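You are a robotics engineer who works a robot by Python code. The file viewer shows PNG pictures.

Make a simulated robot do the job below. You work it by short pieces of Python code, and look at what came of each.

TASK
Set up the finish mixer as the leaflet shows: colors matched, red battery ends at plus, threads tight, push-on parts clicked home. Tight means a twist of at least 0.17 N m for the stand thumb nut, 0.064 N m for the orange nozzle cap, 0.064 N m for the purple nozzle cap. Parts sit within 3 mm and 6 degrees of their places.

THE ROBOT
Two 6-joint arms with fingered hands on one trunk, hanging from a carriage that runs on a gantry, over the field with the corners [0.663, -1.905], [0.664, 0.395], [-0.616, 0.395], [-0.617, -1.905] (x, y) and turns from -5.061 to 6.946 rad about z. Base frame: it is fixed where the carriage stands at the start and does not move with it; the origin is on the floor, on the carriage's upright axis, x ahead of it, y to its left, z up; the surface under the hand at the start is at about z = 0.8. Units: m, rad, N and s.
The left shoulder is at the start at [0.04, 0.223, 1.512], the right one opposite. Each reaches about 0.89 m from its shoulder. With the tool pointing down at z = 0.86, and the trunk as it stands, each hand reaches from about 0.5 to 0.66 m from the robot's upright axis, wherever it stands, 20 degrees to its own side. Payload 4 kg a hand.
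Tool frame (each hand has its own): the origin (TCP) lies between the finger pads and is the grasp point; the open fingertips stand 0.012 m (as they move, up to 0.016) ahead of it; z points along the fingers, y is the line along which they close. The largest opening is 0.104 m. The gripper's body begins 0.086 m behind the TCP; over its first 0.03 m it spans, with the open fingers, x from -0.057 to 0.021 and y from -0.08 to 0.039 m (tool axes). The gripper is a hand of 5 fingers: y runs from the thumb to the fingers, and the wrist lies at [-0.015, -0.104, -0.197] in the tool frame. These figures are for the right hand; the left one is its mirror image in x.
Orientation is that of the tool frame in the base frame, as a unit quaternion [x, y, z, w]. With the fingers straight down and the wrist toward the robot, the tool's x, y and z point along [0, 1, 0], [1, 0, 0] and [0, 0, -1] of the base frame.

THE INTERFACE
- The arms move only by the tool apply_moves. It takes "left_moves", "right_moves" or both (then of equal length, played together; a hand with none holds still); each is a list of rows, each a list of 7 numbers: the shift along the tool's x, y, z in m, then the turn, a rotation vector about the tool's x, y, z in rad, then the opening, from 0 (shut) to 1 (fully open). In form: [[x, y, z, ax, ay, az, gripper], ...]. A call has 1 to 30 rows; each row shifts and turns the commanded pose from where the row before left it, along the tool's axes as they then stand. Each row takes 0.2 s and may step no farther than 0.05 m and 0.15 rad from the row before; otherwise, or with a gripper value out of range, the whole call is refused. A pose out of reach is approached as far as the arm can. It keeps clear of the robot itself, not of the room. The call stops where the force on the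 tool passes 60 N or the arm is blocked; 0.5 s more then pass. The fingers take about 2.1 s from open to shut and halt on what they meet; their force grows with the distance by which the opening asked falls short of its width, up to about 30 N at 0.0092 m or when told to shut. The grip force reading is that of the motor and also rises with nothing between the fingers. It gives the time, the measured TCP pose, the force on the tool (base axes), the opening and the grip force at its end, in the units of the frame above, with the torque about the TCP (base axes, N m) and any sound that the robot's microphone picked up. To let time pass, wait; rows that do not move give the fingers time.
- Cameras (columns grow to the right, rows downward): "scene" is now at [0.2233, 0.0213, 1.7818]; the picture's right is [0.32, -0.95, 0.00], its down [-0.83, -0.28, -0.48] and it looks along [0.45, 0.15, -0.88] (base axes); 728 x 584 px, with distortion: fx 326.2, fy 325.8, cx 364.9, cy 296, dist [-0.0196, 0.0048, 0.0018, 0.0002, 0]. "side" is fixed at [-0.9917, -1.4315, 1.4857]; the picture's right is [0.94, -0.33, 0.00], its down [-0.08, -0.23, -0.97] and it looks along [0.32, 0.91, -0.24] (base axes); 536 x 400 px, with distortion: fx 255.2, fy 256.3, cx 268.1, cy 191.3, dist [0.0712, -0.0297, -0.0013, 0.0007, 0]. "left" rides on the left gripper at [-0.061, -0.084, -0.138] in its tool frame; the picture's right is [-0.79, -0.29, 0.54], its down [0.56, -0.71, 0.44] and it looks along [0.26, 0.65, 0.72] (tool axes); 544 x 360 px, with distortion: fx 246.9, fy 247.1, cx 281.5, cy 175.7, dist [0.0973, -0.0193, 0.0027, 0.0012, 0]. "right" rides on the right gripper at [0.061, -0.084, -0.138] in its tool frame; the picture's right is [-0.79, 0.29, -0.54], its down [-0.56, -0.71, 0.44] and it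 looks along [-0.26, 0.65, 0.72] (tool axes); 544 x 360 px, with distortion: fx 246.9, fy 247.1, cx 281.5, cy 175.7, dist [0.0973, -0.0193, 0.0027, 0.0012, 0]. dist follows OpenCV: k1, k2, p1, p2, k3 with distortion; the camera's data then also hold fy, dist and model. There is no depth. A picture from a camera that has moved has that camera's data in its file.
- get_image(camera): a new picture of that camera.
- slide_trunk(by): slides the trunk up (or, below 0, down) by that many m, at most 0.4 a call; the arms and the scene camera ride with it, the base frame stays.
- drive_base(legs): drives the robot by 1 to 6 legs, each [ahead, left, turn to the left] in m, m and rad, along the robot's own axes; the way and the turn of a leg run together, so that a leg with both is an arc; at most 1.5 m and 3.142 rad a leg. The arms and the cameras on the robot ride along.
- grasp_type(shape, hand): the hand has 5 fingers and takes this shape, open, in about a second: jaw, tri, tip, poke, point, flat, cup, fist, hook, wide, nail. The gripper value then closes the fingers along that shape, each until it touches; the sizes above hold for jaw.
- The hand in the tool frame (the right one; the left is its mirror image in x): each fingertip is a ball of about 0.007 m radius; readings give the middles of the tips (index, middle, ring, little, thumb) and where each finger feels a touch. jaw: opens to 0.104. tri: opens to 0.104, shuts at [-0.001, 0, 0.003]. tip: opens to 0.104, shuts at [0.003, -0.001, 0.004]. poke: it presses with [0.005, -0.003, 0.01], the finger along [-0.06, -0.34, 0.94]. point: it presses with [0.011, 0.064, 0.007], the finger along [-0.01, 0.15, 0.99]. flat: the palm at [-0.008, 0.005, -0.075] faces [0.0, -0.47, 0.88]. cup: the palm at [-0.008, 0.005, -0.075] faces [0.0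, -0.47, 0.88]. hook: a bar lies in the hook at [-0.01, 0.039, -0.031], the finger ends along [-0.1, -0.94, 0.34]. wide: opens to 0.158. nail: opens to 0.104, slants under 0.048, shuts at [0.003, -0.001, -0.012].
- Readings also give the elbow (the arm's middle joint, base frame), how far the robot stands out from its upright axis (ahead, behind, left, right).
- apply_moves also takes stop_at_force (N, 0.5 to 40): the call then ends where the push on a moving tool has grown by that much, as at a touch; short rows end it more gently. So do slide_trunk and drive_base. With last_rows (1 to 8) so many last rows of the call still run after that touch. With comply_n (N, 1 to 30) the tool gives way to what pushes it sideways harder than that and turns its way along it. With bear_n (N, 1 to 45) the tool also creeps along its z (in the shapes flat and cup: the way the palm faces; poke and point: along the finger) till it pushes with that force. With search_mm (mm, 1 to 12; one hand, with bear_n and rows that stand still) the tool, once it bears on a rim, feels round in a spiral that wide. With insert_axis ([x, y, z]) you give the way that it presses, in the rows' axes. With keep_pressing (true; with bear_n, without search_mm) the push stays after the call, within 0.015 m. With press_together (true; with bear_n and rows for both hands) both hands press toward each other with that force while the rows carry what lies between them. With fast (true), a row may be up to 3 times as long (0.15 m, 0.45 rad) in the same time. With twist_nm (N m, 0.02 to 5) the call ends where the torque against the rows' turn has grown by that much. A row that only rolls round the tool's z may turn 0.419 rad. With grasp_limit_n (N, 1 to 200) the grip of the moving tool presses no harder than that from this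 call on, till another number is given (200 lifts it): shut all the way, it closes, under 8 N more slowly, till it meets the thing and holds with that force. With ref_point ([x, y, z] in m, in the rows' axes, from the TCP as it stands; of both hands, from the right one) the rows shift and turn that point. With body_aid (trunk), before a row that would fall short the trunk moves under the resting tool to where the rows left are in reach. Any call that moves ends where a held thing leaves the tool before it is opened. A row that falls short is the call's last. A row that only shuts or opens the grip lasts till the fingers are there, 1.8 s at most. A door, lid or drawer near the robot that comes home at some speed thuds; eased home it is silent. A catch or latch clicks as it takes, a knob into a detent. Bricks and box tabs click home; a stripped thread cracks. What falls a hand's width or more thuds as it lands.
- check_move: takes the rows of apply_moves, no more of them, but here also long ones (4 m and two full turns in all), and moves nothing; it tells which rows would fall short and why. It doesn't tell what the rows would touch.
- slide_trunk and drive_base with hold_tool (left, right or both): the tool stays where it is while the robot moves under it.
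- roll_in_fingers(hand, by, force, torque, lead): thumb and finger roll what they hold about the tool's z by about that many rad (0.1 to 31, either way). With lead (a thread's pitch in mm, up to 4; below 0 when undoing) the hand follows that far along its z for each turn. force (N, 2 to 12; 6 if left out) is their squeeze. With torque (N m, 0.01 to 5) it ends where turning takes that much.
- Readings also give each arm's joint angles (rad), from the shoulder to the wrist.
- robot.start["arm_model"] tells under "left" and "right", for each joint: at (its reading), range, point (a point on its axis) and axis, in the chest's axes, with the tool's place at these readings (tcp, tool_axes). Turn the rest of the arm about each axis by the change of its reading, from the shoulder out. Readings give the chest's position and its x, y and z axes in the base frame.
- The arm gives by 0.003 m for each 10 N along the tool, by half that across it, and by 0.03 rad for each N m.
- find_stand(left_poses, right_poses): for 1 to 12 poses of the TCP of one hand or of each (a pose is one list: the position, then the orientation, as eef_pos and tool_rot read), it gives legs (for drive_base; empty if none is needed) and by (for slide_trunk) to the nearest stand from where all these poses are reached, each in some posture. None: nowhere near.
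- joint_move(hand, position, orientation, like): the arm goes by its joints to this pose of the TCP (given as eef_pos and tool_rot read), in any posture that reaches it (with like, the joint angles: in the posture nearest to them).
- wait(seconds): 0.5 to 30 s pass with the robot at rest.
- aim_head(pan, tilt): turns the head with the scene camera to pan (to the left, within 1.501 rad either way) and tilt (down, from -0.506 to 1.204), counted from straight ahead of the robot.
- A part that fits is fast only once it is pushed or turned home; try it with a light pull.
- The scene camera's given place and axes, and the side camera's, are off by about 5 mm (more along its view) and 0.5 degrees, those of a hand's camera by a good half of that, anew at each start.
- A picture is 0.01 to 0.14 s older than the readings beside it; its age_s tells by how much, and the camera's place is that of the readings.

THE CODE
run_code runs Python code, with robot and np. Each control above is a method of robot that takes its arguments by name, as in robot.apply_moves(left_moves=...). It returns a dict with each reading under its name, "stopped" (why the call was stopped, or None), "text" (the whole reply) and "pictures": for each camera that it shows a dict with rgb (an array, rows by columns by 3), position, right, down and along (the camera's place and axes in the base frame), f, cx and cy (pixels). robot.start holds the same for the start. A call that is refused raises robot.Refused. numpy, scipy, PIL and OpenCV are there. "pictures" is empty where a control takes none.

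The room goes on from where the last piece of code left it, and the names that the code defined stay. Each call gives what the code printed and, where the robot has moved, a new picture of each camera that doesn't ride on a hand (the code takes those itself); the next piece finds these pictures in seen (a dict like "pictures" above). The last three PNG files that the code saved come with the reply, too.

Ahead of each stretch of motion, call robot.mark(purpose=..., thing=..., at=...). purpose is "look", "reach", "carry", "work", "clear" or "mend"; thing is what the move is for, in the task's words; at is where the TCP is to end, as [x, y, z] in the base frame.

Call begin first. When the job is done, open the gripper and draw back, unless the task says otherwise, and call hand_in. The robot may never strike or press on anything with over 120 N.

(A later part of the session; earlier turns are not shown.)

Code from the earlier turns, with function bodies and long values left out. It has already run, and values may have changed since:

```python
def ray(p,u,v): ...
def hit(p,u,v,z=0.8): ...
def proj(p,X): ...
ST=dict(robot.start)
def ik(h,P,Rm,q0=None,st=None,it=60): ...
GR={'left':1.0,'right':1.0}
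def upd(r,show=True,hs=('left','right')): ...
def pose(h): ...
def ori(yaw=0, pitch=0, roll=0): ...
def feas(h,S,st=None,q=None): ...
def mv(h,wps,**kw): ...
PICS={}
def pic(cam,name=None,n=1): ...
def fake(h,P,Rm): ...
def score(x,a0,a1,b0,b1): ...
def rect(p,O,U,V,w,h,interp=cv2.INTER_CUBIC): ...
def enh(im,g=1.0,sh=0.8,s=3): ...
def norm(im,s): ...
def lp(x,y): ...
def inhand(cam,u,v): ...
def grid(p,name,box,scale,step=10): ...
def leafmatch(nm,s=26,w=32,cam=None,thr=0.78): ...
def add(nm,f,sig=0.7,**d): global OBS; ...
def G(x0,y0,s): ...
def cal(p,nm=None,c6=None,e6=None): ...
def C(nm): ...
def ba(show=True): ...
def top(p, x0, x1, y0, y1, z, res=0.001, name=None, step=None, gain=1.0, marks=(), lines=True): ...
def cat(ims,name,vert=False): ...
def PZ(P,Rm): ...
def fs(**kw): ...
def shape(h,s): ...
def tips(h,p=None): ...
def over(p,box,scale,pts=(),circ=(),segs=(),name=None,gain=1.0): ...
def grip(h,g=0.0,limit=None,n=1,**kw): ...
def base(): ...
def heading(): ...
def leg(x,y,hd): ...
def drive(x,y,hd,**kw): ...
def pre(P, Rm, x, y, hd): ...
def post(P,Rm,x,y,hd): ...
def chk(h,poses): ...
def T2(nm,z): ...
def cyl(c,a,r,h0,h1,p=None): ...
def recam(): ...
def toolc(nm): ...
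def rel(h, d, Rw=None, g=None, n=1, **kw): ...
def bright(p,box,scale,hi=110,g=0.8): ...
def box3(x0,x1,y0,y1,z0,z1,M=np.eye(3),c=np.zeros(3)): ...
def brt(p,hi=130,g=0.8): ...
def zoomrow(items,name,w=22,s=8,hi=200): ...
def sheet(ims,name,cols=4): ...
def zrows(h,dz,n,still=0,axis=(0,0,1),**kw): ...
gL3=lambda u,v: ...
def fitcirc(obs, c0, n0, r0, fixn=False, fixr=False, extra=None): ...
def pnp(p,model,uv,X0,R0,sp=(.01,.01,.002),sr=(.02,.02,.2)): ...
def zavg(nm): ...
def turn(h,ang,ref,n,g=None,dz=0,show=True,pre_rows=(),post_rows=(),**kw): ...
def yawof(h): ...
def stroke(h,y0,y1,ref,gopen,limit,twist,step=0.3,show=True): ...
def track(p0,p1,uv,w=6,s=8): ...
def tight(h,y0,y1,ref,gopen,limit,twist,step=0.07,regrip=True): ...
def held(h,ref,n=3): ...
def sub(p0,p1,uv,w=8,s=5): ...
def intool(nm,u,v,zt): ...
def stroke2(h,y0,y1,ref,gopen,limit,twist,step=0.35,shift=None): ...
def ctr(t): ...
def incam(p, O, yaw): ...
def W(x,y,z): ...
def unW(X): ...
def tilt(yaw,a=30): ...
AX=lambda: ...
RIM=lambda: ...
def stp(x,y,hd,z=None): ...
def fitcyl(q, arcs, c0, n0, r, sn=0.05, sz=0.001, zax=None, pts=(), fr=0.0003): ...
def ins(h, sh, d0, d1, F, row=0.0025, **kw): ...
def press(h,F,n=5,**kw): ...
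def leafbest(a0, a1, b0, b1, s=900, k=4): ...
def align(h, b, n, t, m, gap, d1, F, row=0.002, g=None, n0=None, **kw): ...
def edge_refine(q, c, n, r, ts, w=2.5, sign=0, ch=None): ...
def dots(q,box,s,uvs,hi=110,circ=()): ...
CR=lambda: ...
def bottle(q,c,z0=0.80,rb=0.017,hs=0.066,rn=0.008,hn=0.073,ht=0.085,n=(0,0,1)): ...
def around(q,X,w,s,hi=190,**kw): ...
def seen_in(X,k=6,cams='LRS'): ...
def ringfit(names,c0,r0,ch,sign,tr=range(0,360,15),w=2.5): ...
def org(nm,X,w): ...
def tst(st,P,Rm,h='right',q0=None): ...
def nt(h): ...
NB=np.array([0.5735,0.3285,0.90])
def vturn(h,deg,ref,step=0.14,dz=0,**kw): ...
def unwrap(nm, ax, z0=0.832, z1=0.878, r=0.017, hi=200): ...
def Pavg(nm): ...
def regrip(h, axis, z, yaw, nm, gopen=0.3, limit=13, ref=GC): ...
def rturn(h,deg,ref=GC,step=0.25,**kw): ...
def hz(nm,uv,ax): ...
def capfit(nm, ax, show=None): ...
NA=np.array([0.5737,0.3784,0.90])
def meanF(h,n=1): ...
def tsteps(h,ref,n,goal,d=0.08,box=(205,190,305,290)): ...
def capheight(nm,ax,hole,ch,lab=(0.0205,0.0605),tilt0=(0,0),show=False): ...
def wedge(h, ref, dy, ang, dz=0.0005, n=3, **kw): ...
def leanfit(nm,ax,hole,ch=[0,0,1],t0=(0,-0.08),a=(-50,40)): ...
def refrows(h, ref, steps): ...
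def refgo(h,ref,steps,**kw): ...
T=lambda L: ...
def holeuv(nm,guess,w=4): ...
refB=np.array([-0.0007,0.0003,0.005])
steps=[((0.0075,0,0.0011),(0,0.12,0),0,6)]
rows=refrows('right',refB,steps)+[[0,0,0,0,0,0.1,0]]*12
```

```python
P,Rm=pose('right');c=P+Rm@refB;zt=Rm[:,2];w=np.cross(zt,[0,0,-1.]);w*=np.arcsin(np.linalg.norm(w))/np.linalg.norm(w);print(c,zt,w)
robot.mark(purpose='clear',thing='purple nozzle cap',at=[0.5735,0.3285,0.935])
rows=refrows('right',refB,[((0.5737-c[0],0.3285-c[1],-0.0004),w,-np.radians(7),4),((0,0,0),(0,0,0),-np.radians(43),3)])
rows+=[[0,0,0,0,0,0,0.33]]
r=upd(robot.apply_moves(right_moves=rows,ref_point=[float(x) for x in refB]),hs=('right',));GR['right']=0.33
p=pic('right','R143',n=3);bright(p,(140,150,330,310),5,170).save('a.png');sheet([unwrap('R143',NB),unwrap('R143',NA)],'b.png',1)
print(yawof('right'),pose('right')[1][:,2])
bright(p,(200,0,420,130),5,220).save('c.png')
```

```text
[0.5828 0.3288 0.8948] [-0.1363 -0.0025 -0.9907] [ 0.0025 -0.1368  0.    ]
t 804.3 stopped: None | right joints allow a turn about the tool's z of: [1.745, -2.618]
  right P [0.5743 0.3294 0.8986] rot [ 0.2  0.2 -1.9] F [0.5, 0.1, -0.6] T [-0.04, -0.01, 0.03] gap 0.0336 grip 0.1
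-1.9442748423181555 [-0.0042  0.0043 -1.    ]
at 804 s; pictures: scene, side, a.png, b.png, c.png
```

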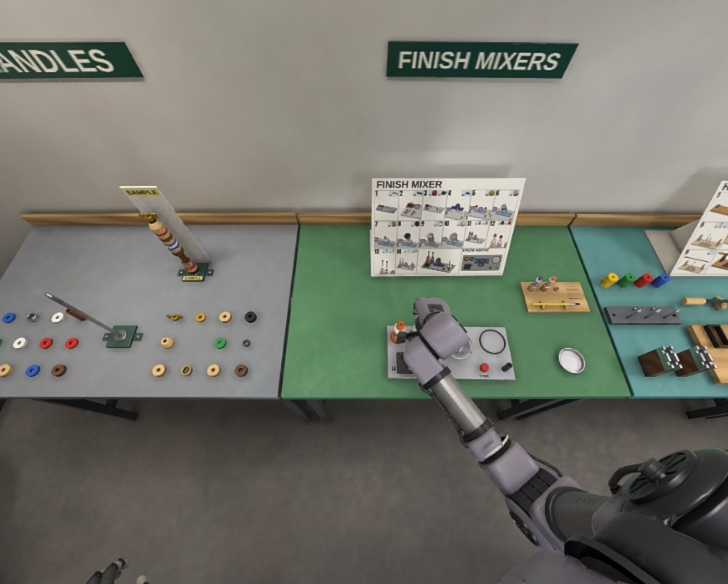

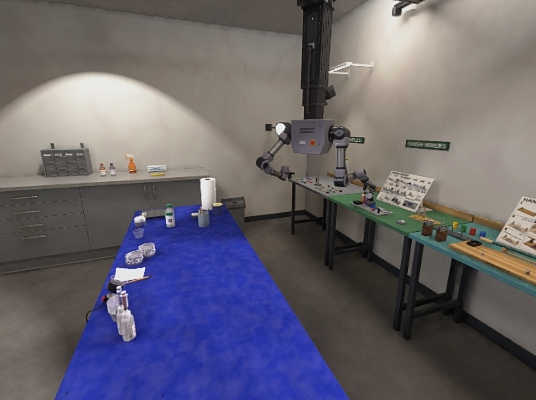

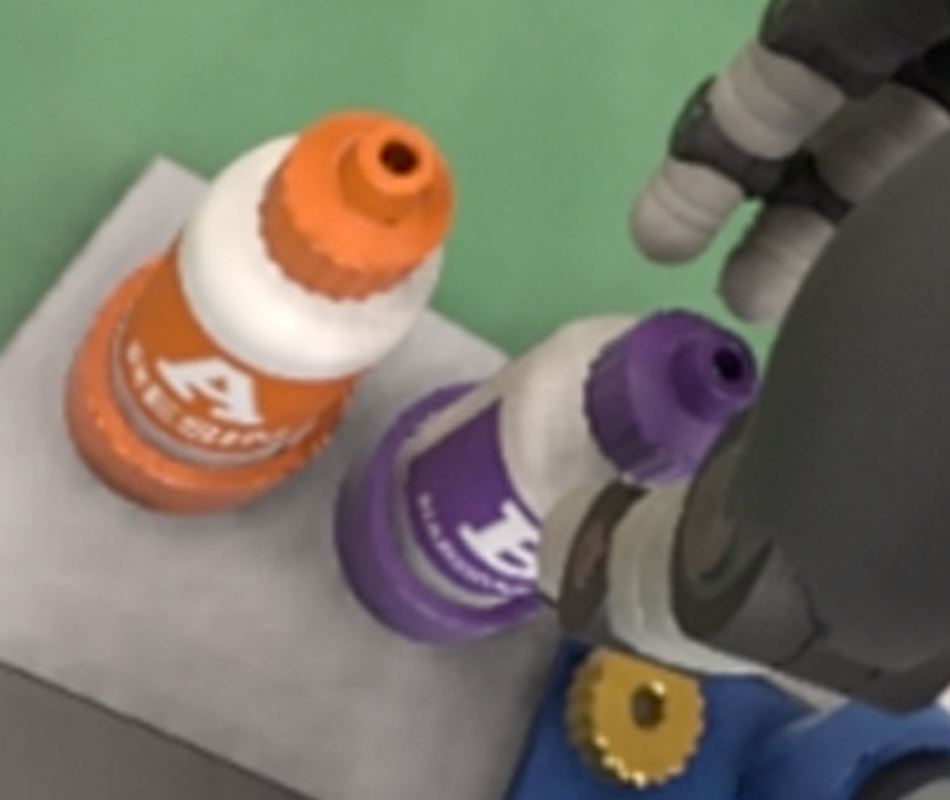

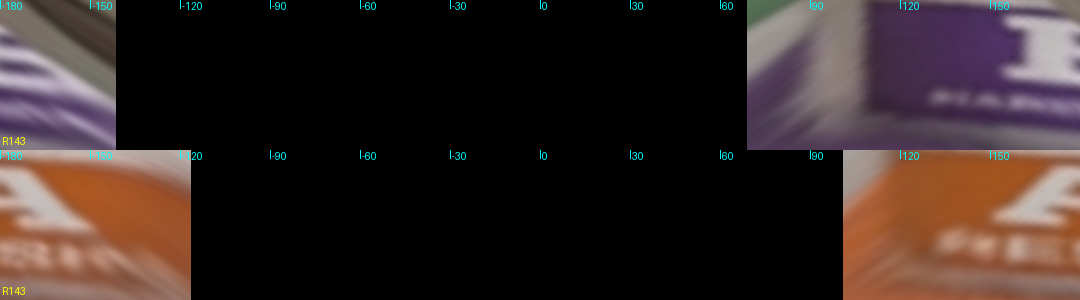

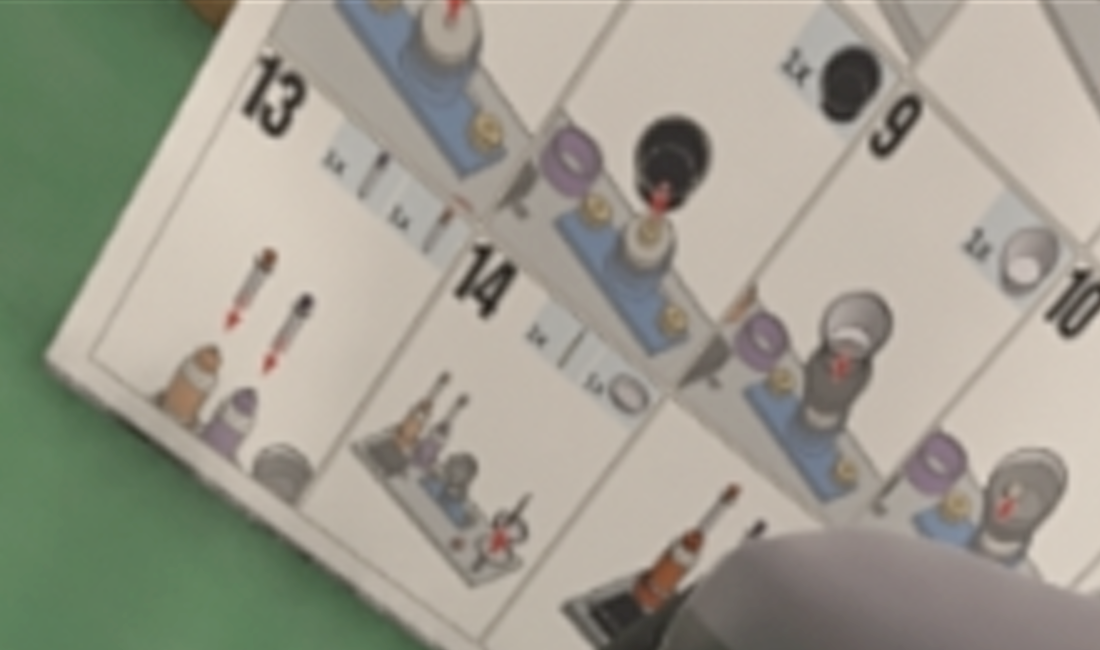

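```python
SP=np.array([0.7343,-0.0454,0.876]);SO=np.array([0.7341,-0.0858,0.8763])
cands=[]
for k,p in PICS.items():
    try: q=C(k)
    except Exception as e: continue
    X=(SP+SO)/2-[0,0,0.03];d=X-np.array(q['position']);z=d@np.array(q['along'])
    if z>0.03:
        u,v=proj(q,X);H,Wd=q['rgb'].shape[:2]
        if 20<u<Wd-20 and 20<v<H-20 and z/np.linalg.norm(d)>0.6 and np.linalg.norm(d)<0.42: cands.append((round(float(np.linalg.norm(d)),3),k,int(u),int(v),np.round(d/np.linalg.norm(d),2).tolist()))
cands.sort();print(cands[:14])
ims=[around(C(k),(SP+SO)/2-[0,0,0.03],int(17/d),600/(2*int(17/d)),hi=220,pts=[SP,SO]) for d,k,*_ in cands[:6]]
sheet(ims,'a.png',3)
```

```text
[(0.145, 'L8', 341, 122, [0.7, -0.02, -0.72]), (0.151, 'L7', 347, 128, [0.67, -0.03, -0.74]), (0.197, 'L6', 376, 171, [0.52, -0.03, -0.85]), (0.227, 'R12', 136, 41, [0.48, 0.69, -0.55]), (0.241, 'R11', 133, 61, [0.45, 0.67, -0.6]), (0.243, 'R19', 409, 211, [0.76, -0.46, -0.45]), (0.253, 'R18', 380, 221, [0.72, -0.44, -0.54]), (0.27, 'R3', 226, 67, [0.82, 0.0, -0.58]), (0.285, 'R10', 39, 84, [0.44, 0.49, -0.75]), (0.303, 'R1', 378, 301, [0.35, -0.7, -0.62]), (0.318, 'R95', 339, 57, [0.78, -0.53, -0.34]), (0.332, 'R94', 316, 81, [0.74, -0.5, -0.44]), (0.335, 'R0', 201, 164, [0.56, 0.02, -0.83]), (0.377, 'L5', 387, 165, [0.45, -0.26, -0.85])]
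at 804 s; pictures: a.png
```

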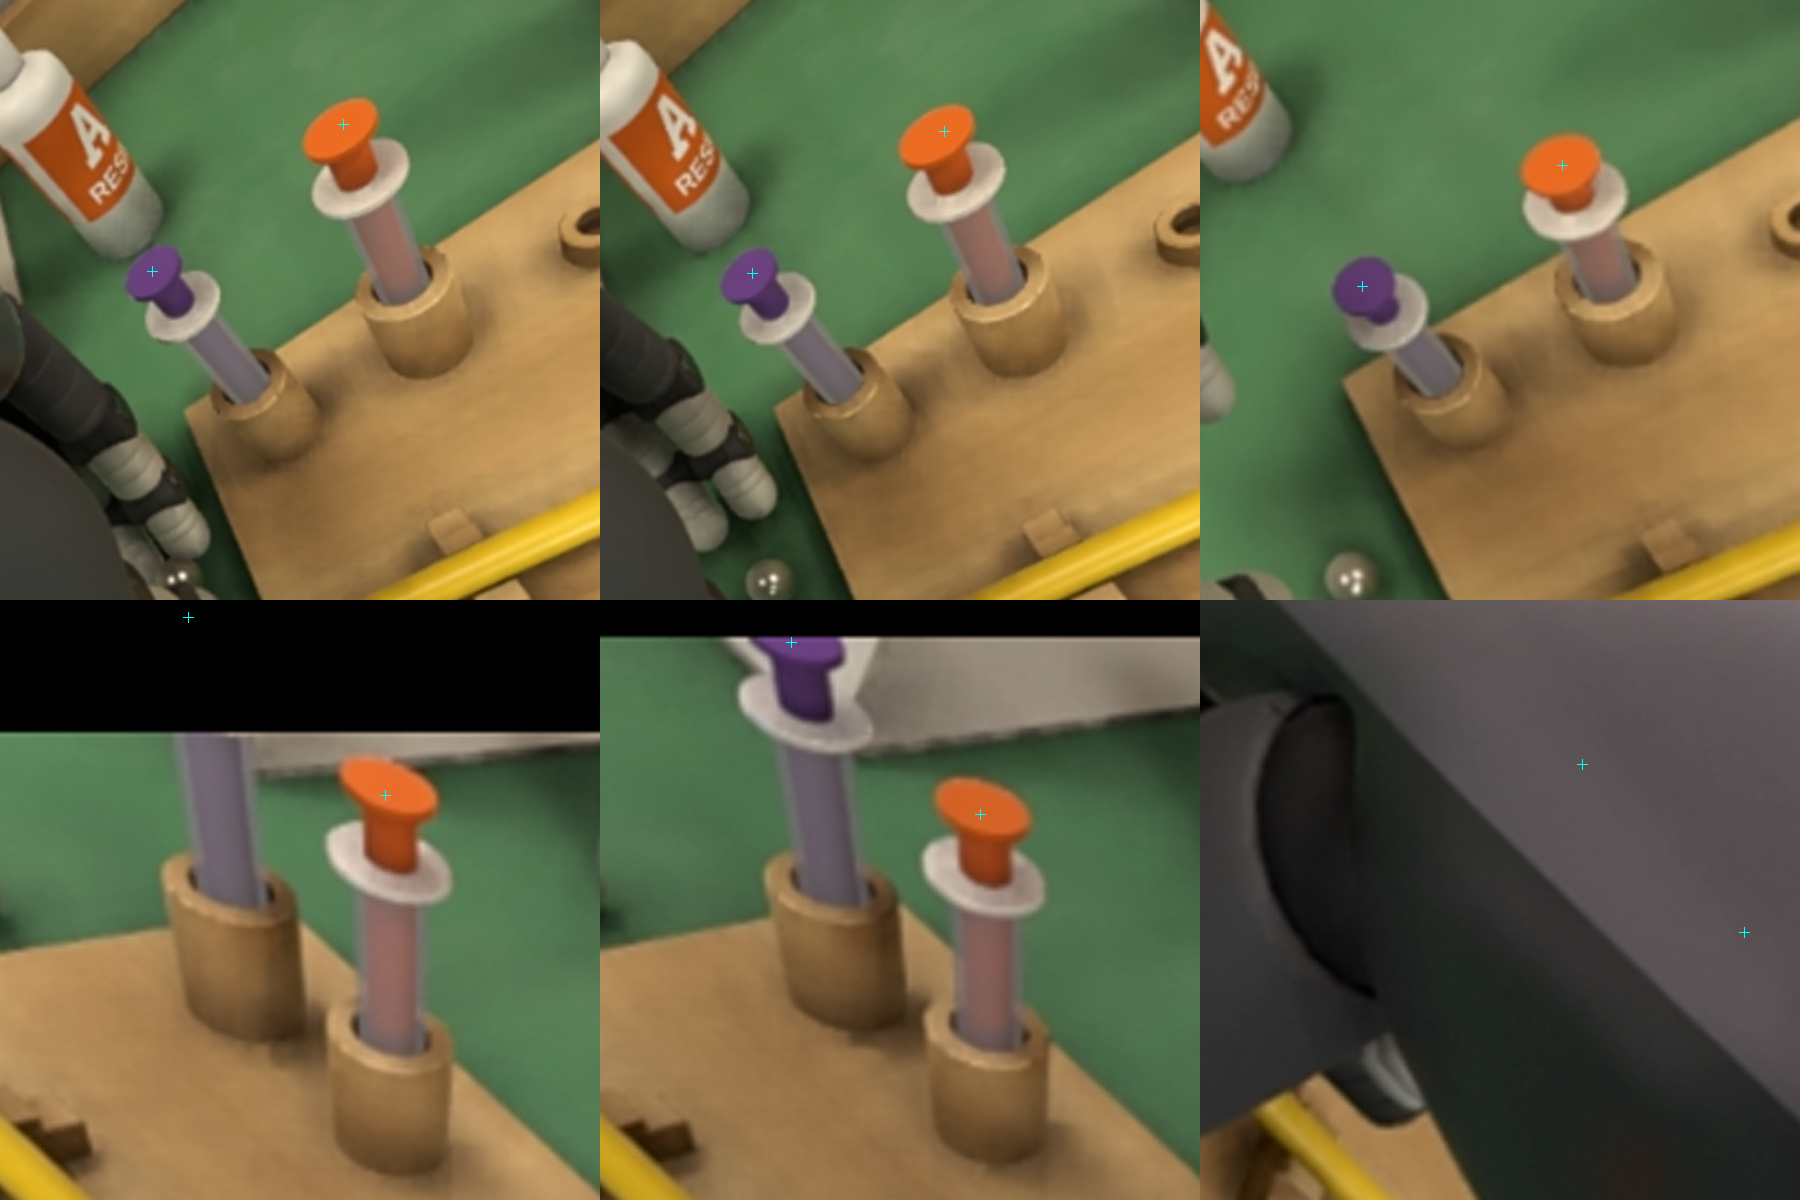

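```python
def syr(c,n=(0,0,1),q=None,d=dict(rd=0.0072,hf=-0.0135,rf=0.0098,rb=0.0053,hb=-0.045)):
    c=np.array(c,float);n=np.array(n,float);ci,sg=cyl(c,n,d['rb'],d['hb'],d['hf']-0.002,q)
    return dict(circ=[(c,d['rd'],n),(c+n*d['hf'],d['rf'],n)]+ci[:1],segs=sg)
ims=[]
for k in('L8','L6','R11','R12'):
    q=C(k);o=syr(SO,q=q);o['circ']+=[([SO[0],SO[1],0.831],0.0098,[0,0,1]),([SO[0],SO[1],0.807],0.0098,[0,0,1])]
    d=np.linalg.norm(SO-q['position']);w=int(10.5/d);ims.append(around(q,SO-[0,0,0.035],w,800/(2*w),hi=220,**o))
sheet(ims,'a.png',2)
```

```text
at 804 s; pictures: a.png
```

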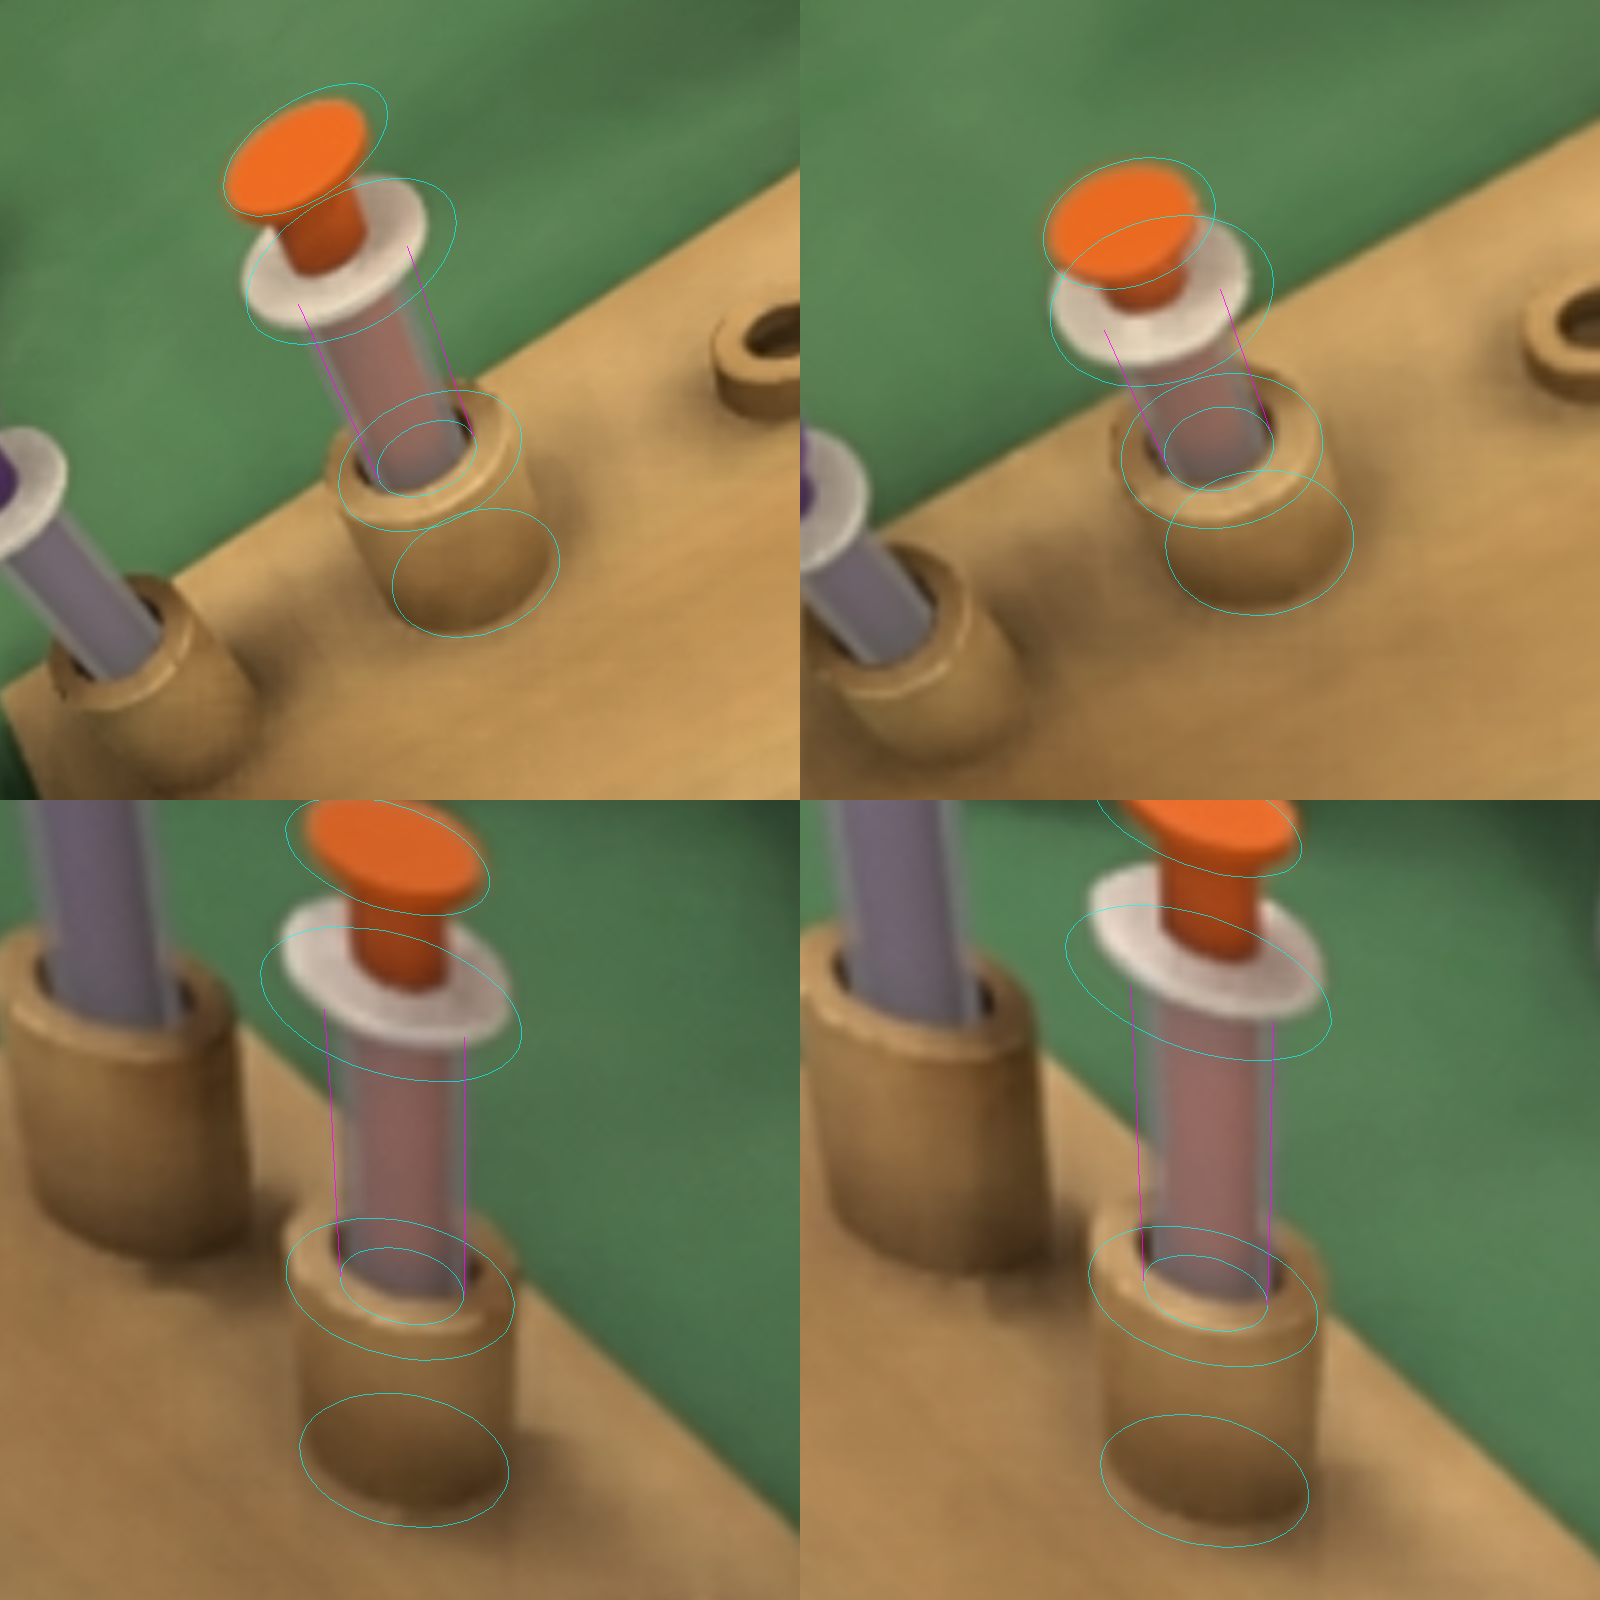

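```python
SD=dict(rd=0.0063,hf=-0.0108,rf=0.0087,rb=0.005,hb=-0.043)
P,Rm=pose('right');Rs=ori(-15);Ps=np.array([SO[0],SO[1]+0.0003,0])-Rs@np.array([-0.0015,0.001,0])
route=[(P+[0,0,0.038],Rm,0.33),([0.66,0.30,0.936],ori(-5),0.33),([0.70,0.10,0.918],ori(-10),0.32),(Ps+[0,0.01,0.912],Rs,0.30),(Ps+[0,0,0.897],Rs,0.30)]
ok=mv('right',route,dry=True,blend=0.02);print(ok)
Rb=ori(20);S=[(Ps+[0,0,0.857],Rs),(Ps+[0,0,0.895],Rs),([0.69,-0.05,0.925],ori(-12)),([0.66,0.15,0.965],ori(0)),([0.63,0.33,0.988],ori(15)),([0.5737,0.378,0.988],Rb),([0.5737,0.378,0.95],Rb)]
S=[(np.array(a)+(np.array(c)-np.array(a))*t,b) for (a,b),(c,d) in zip(S[:-1],S[1:]) for t in(0,.33,.66)]
print(feas('right',S,q=ik('right',*S[0],np.array(ST['right_joint angles']),None)[0]))
if ok:
    robot.mark(purpose='reach',thing='orange syringe',at=[0.734,-0.086,0.857])
    r=mv('right',route,blend=0.02)
    p=pic('right','R144',n=3);q=C('R144')
    o=syr(SO,q=q,d=SD);o['circ']+=[([SO[0],SO[1],0.8335],0.010,[0,0,1])]
    around(q,SO-[0,0,0.02],50,9,hi=200,**o).save('a.png');bright(p,(0,0,544,360),2,220).save('b.png')
```

```text
right 14 rows {'err': 0.0002, 'marg': 0.49, 'sing': np.float64(0.52), 'dq': np.float64(0.16), 'q': array([-0.18,  0.96,  0.  ,  1.  ,  0.71, -0.52,  0.64])}
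True
{'err': 0.0002, 'marg': 0.45, 'sing': np.float64(0.44), 'dq': np.float64(0.32), 'q': array([-0.09,  0.08,  0.  ,  2.  , -0.09, -1.28,  0.27])}
t 807.6 stopped: None | right joints allow a turn about the tool's z of: [1.222, -0.175]
  right P [ 0.7324 -0.0845  0.8987] rot [  0.2   0.  -14.8] F [0.1, -0.5, -0.1] T [-0.01, 0.02, 0.01] gap 0.0302 grip 0.1
at 808 s; pictures: scene, side, a.png, b.png
```

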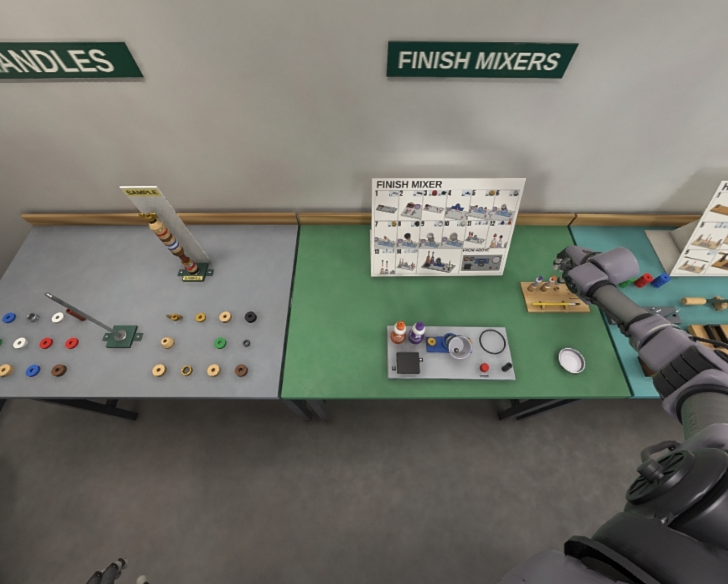

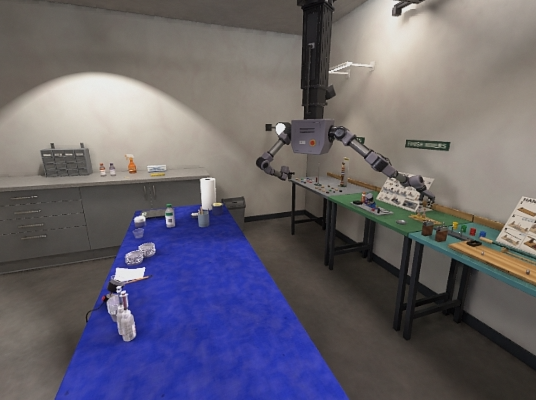

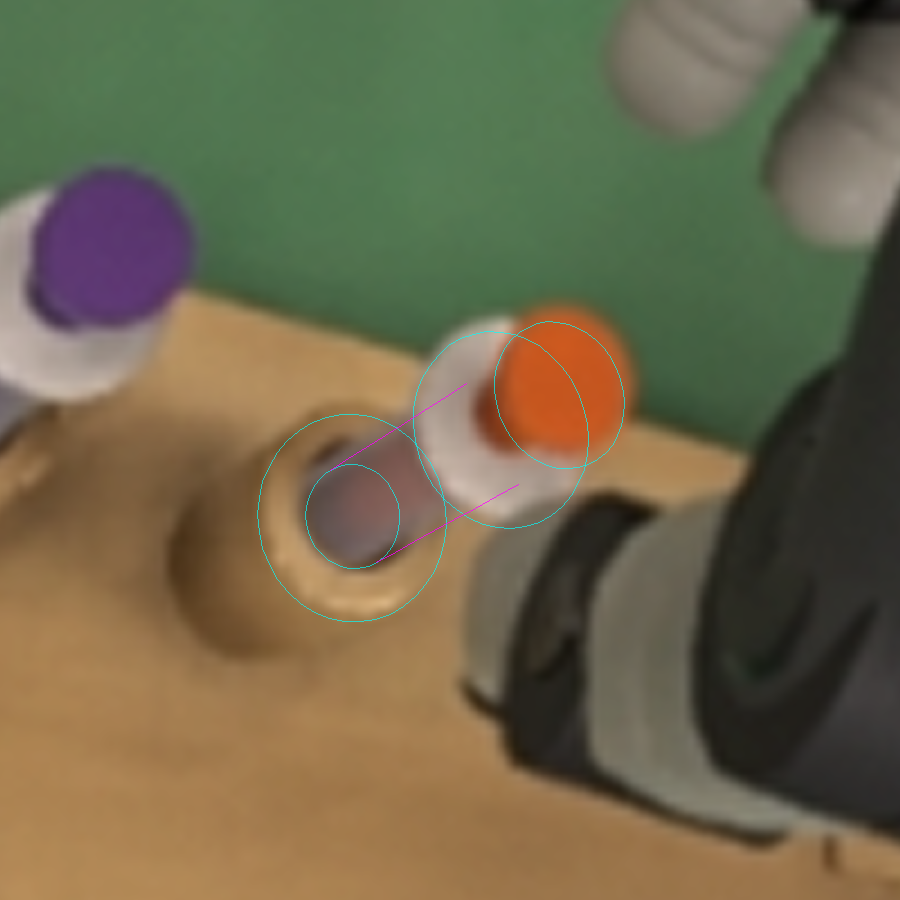

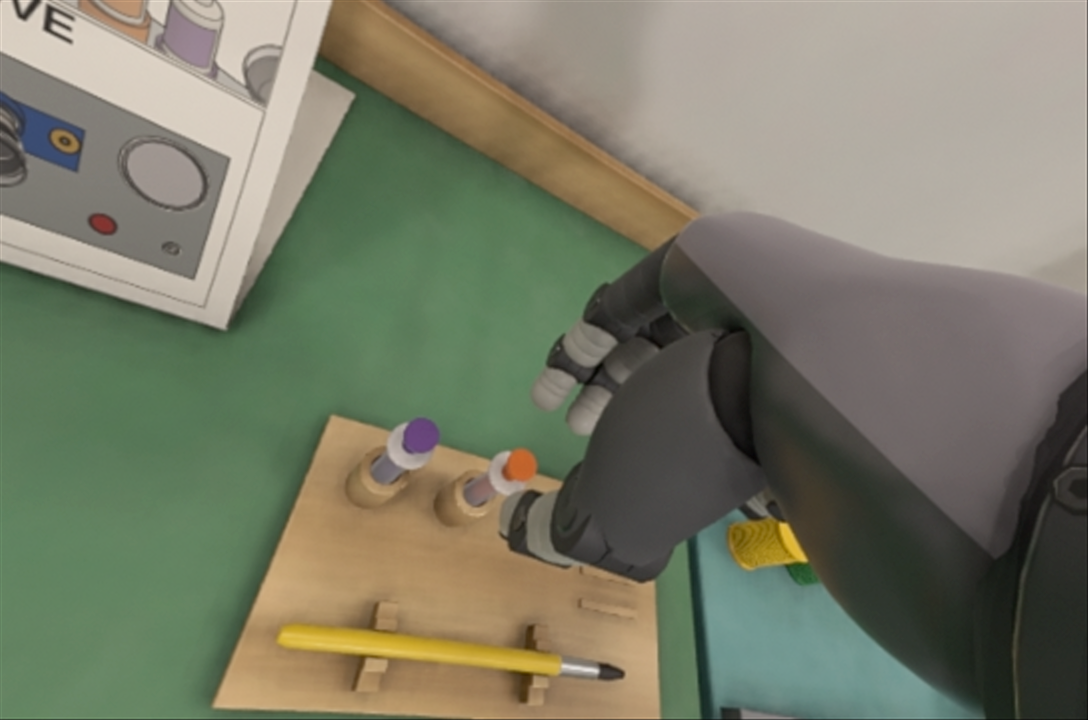

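```python
u0,v0=proj(q,SO-[0,0,0.02]);u0,v0=int(u0)-50,int(v0)-50
SO2=hit(q,u0+566/9,v0+379/9,0.8765);SP2=hit(q,u0+113/9,v0+245/9,0.8765);SKO=hit(q,u0+354/9,v0+508/9,0.8335)
Pt,Rt=toolc('R144');print(SO2,SP2,SKO,Pt,pose('right')[0])
bar=SO2+(SKO-SO2)*0.5;bt=Rt.T@(bar-Pt);print('barrel in tool',bt,Rt[:,2])
sh=bt-np.array([-0.0015,0.001,0]);dz=Pavg('R144')[2]-0.8575
rows=[[sh[0]/2,sh[1]/2,0.006,0,0,0,0.30]]*2+[[0,0,(dz-0.012)/3,0,0,0,0.30]]*3
r=upd(robot.apply_moves(right_moves=[[float(x) for x in w] for w in rows]),hs=('right',))
p=pic('right','R145',n=2);q=C('R145');bright(p,(200,160,340,290),6,200).save('a.png')
Pt,Rt=toolc('R145');print('barrel in tool',Rt.T@(bar-Pt),Pt)
```

```text
[ 0.7355 -0.086   0.8765] [ 0.7354 -0.0454  0.8765] [ 0.7348 -0.0856  0.8335] [ 0.7333 -0.0837  0.9009] [ 0.7324 -0.0845  0.8987]
barrel in tool [-0.0017  0.0023  0.0459] [ 0.0008  0.0022 -1.    ]
t 809.0 stopped: None | right joints allow a turn about the tool's z of: [0.873, 0.0]
  right P [ 0.7346 -0.0855  0.8573] rot [  0.1  -0.1 -14.8] F [0.5, -0.5, 0.8] T [0.04, -0.01, -0.01] gap 0.0302 grip 0.2
barrel in tool [-0.0022 -0.0005  0.0035] [ 0.7362 -0.0838  0.8585]
at 809 s; pictures: scene, side, a.png
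```

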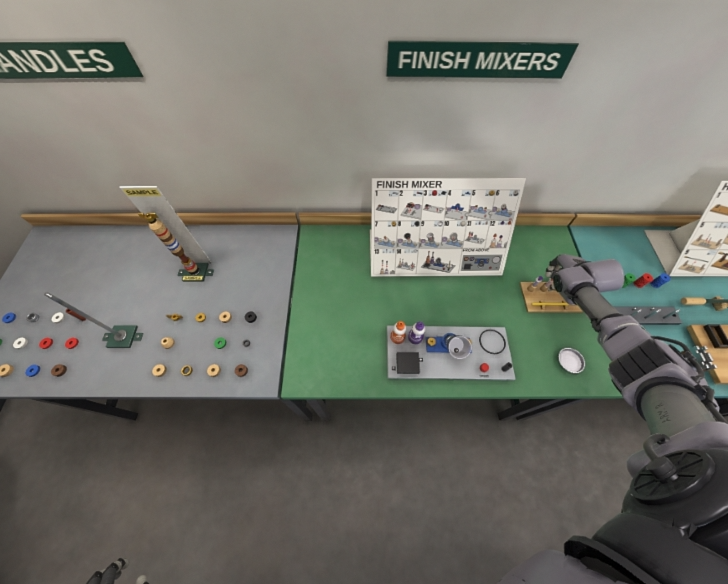

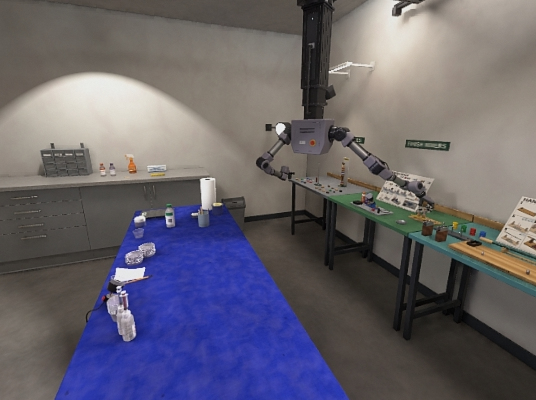

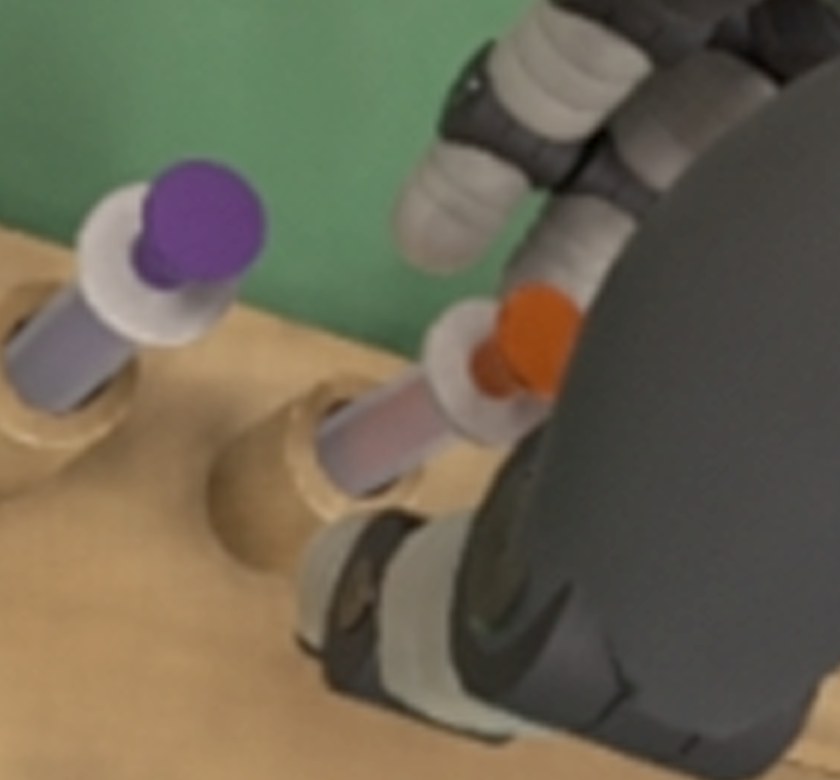

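```python
r=grip('right',0,limit=14,n=3)
p=pic('right','R146',n=2);q=C('R146');bright(p,(200,160,340,290),6,200).save('a.png');print(ST['right_touch'])
```

```text
t 810.9 stopped: None | right joints allow a turn about the tool's z of: [0.873, 0.0]
  right P [ 0.7346 -0.0854  0.8573] rot [  0.1  -0.1 -14.8] F [-0.3, -0.5, 0.5] T [0.03, -0.06, 0.03] gap 0.001 grip 14.0
    right_mean force: [0.15, -0.09, 0.12]
    right_touch: [[0.0022, 0.0061, 0.0034], [-0.006, 0.0027, 0.004], -, -, [0.0001, -0.0037, 0.0034]]
   tips [[0.0058, 0.0091, 0.0034], [-0.0093, 0.0052, 0.0042]] [-0.0001, -0.0079, 0.0029]
[[0.0022, 0.0061, 0.0034], [-0.006, 0.0027, 0.004], None, None, [0.0001, -0.0037, 0.0034]]
at 811 s; pictures: scene, side, a.png
```

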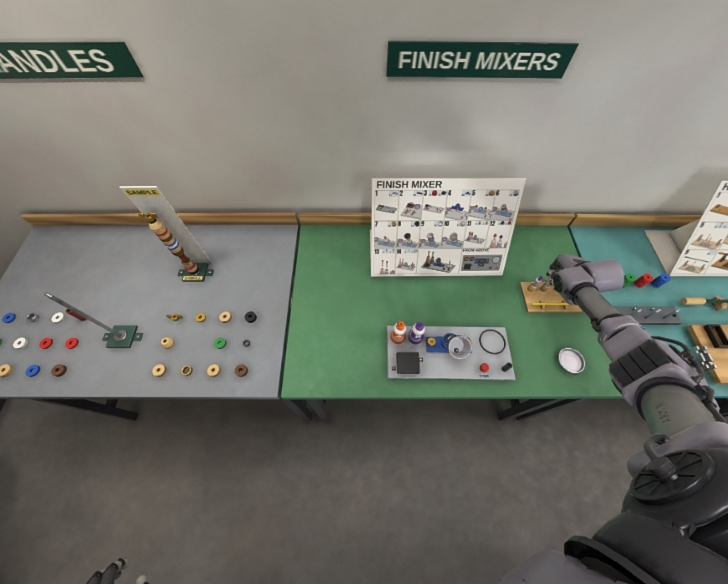

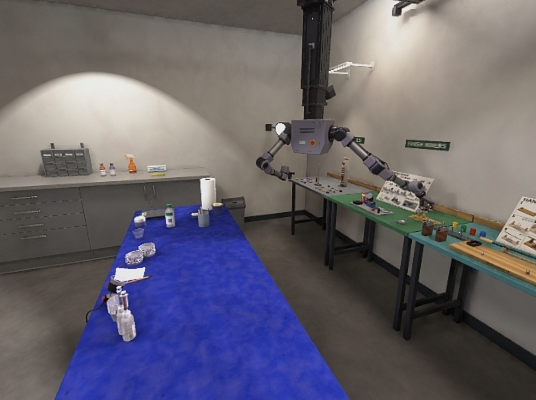

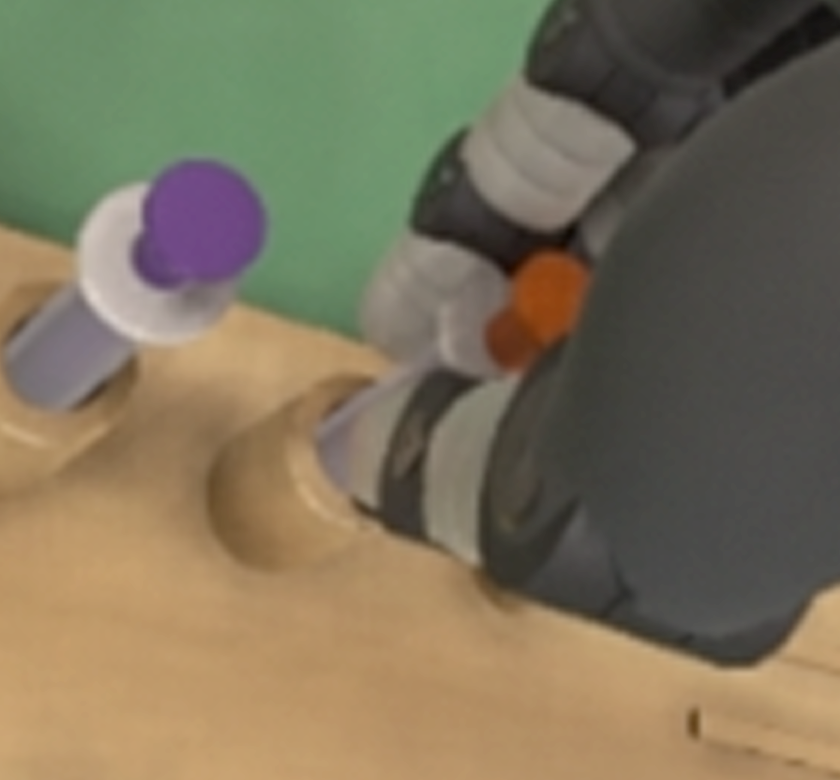

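```python
robot.mark(purpose='carry',thing='orange syringe',at=[0.5737,0.3784,0.955])
r=zrows('right',-0.036,4)
p=pic('right','R147',n=3);q=C('R147');bright(p,(200,160,340,290),6,200).save('a.png');print(ST['right_touch'],ST['right_fingertips'])
```

```text
t 812.2 stopped: None | right joints allow a turn about the tool's z of: [1.222, -0.175]
  right P [ 0.7345 -0.0845  0.8932] rot [ -0.2  -0.2 -15. ] F [0.6, 0.0, -0.6] T [-0.03, -0.02, -0.01] gap 0.0009 grip 14.0
    right_touch: [[0.0033, 0.0056, 0.0029], [-0.0056, 0.0032, 0.0043], -, -, [0.0005, -0.0027, 0.0028]]
[[0.0033, 0.0056, 0.0029], [-0.0056, 0.0032, 0.0043], None, None, [0.0005, -0.0027, 0.0028]] [[0.0058, 0.0091, 0.0034], [-0.0093, 0.0052, 0.0042], [-0.0272, -0.0048, -0.066], [-0.0432, -0.0067, -0.0709], [-0.0001, -0.0079, 0.0029]]
at 812 s; pictures: scene, side, a.png
```

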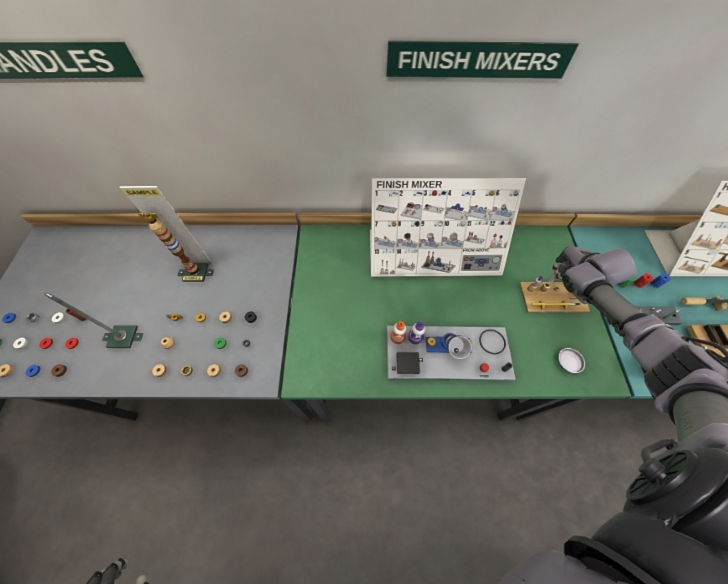

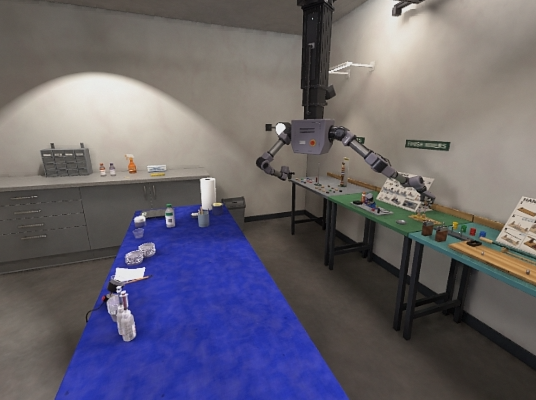

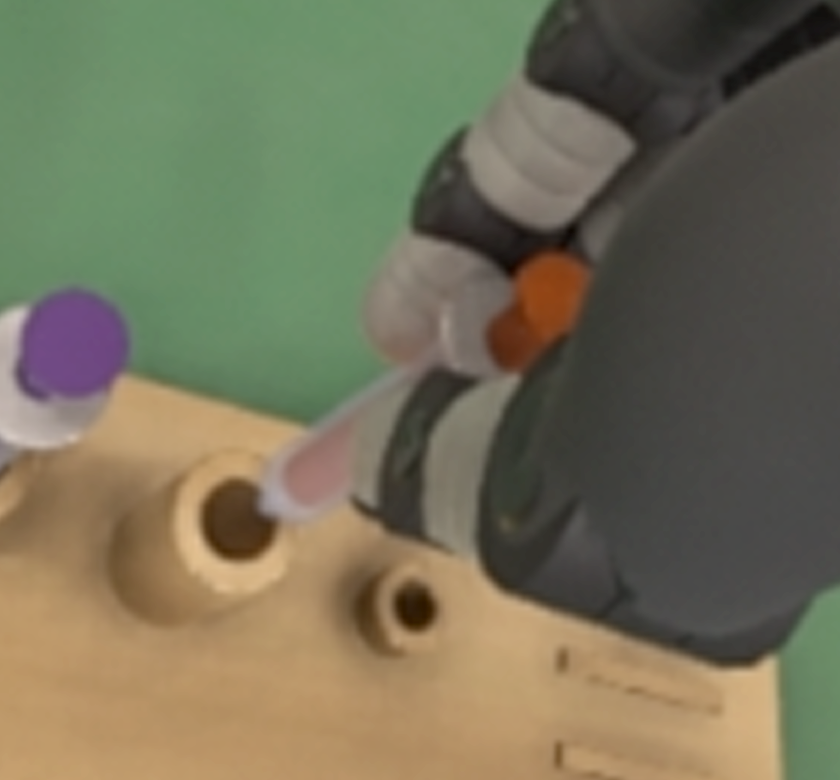

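```python
ims=[over(brt(C(k),200,1),(235,195,305,255),14) for k in('R145','R147')];sheet(ims,'a.png',2)
over(brt(C('R147'),230,1),(236,228,264,252),36).save('b.png')
q=C('R147');Pt,Rt=toolc('R147')
for k in('R145','R147'): print(k,toolc(k)[0],Pavg(k))
def tray(nm,u,v):
    q=C(nm);Pt,Rt=toolc(nm);o,w=ray(q,u,v);return Rt.T@(o-Pt),Rt.T@w
def tat(nm,u,v,z):
    o,w=tray(nm,u,v);return o+w*(z-o[2])/w[2]
def tproj(nm,X):
    Pt,Rt=toolc(nm);return proj(C(nm),Pt+np.array(X)@Rt.T)
```

```text
R145 [ 0.7362 -0.0838  0.8585] [ 0.7354 -0.0847  0.8579]
R147 [ 0.7351 -0.0836  0.8941] [ 0.7348 -0.084   0.8936]
at 812 s; pictures: a.png, b.png
```

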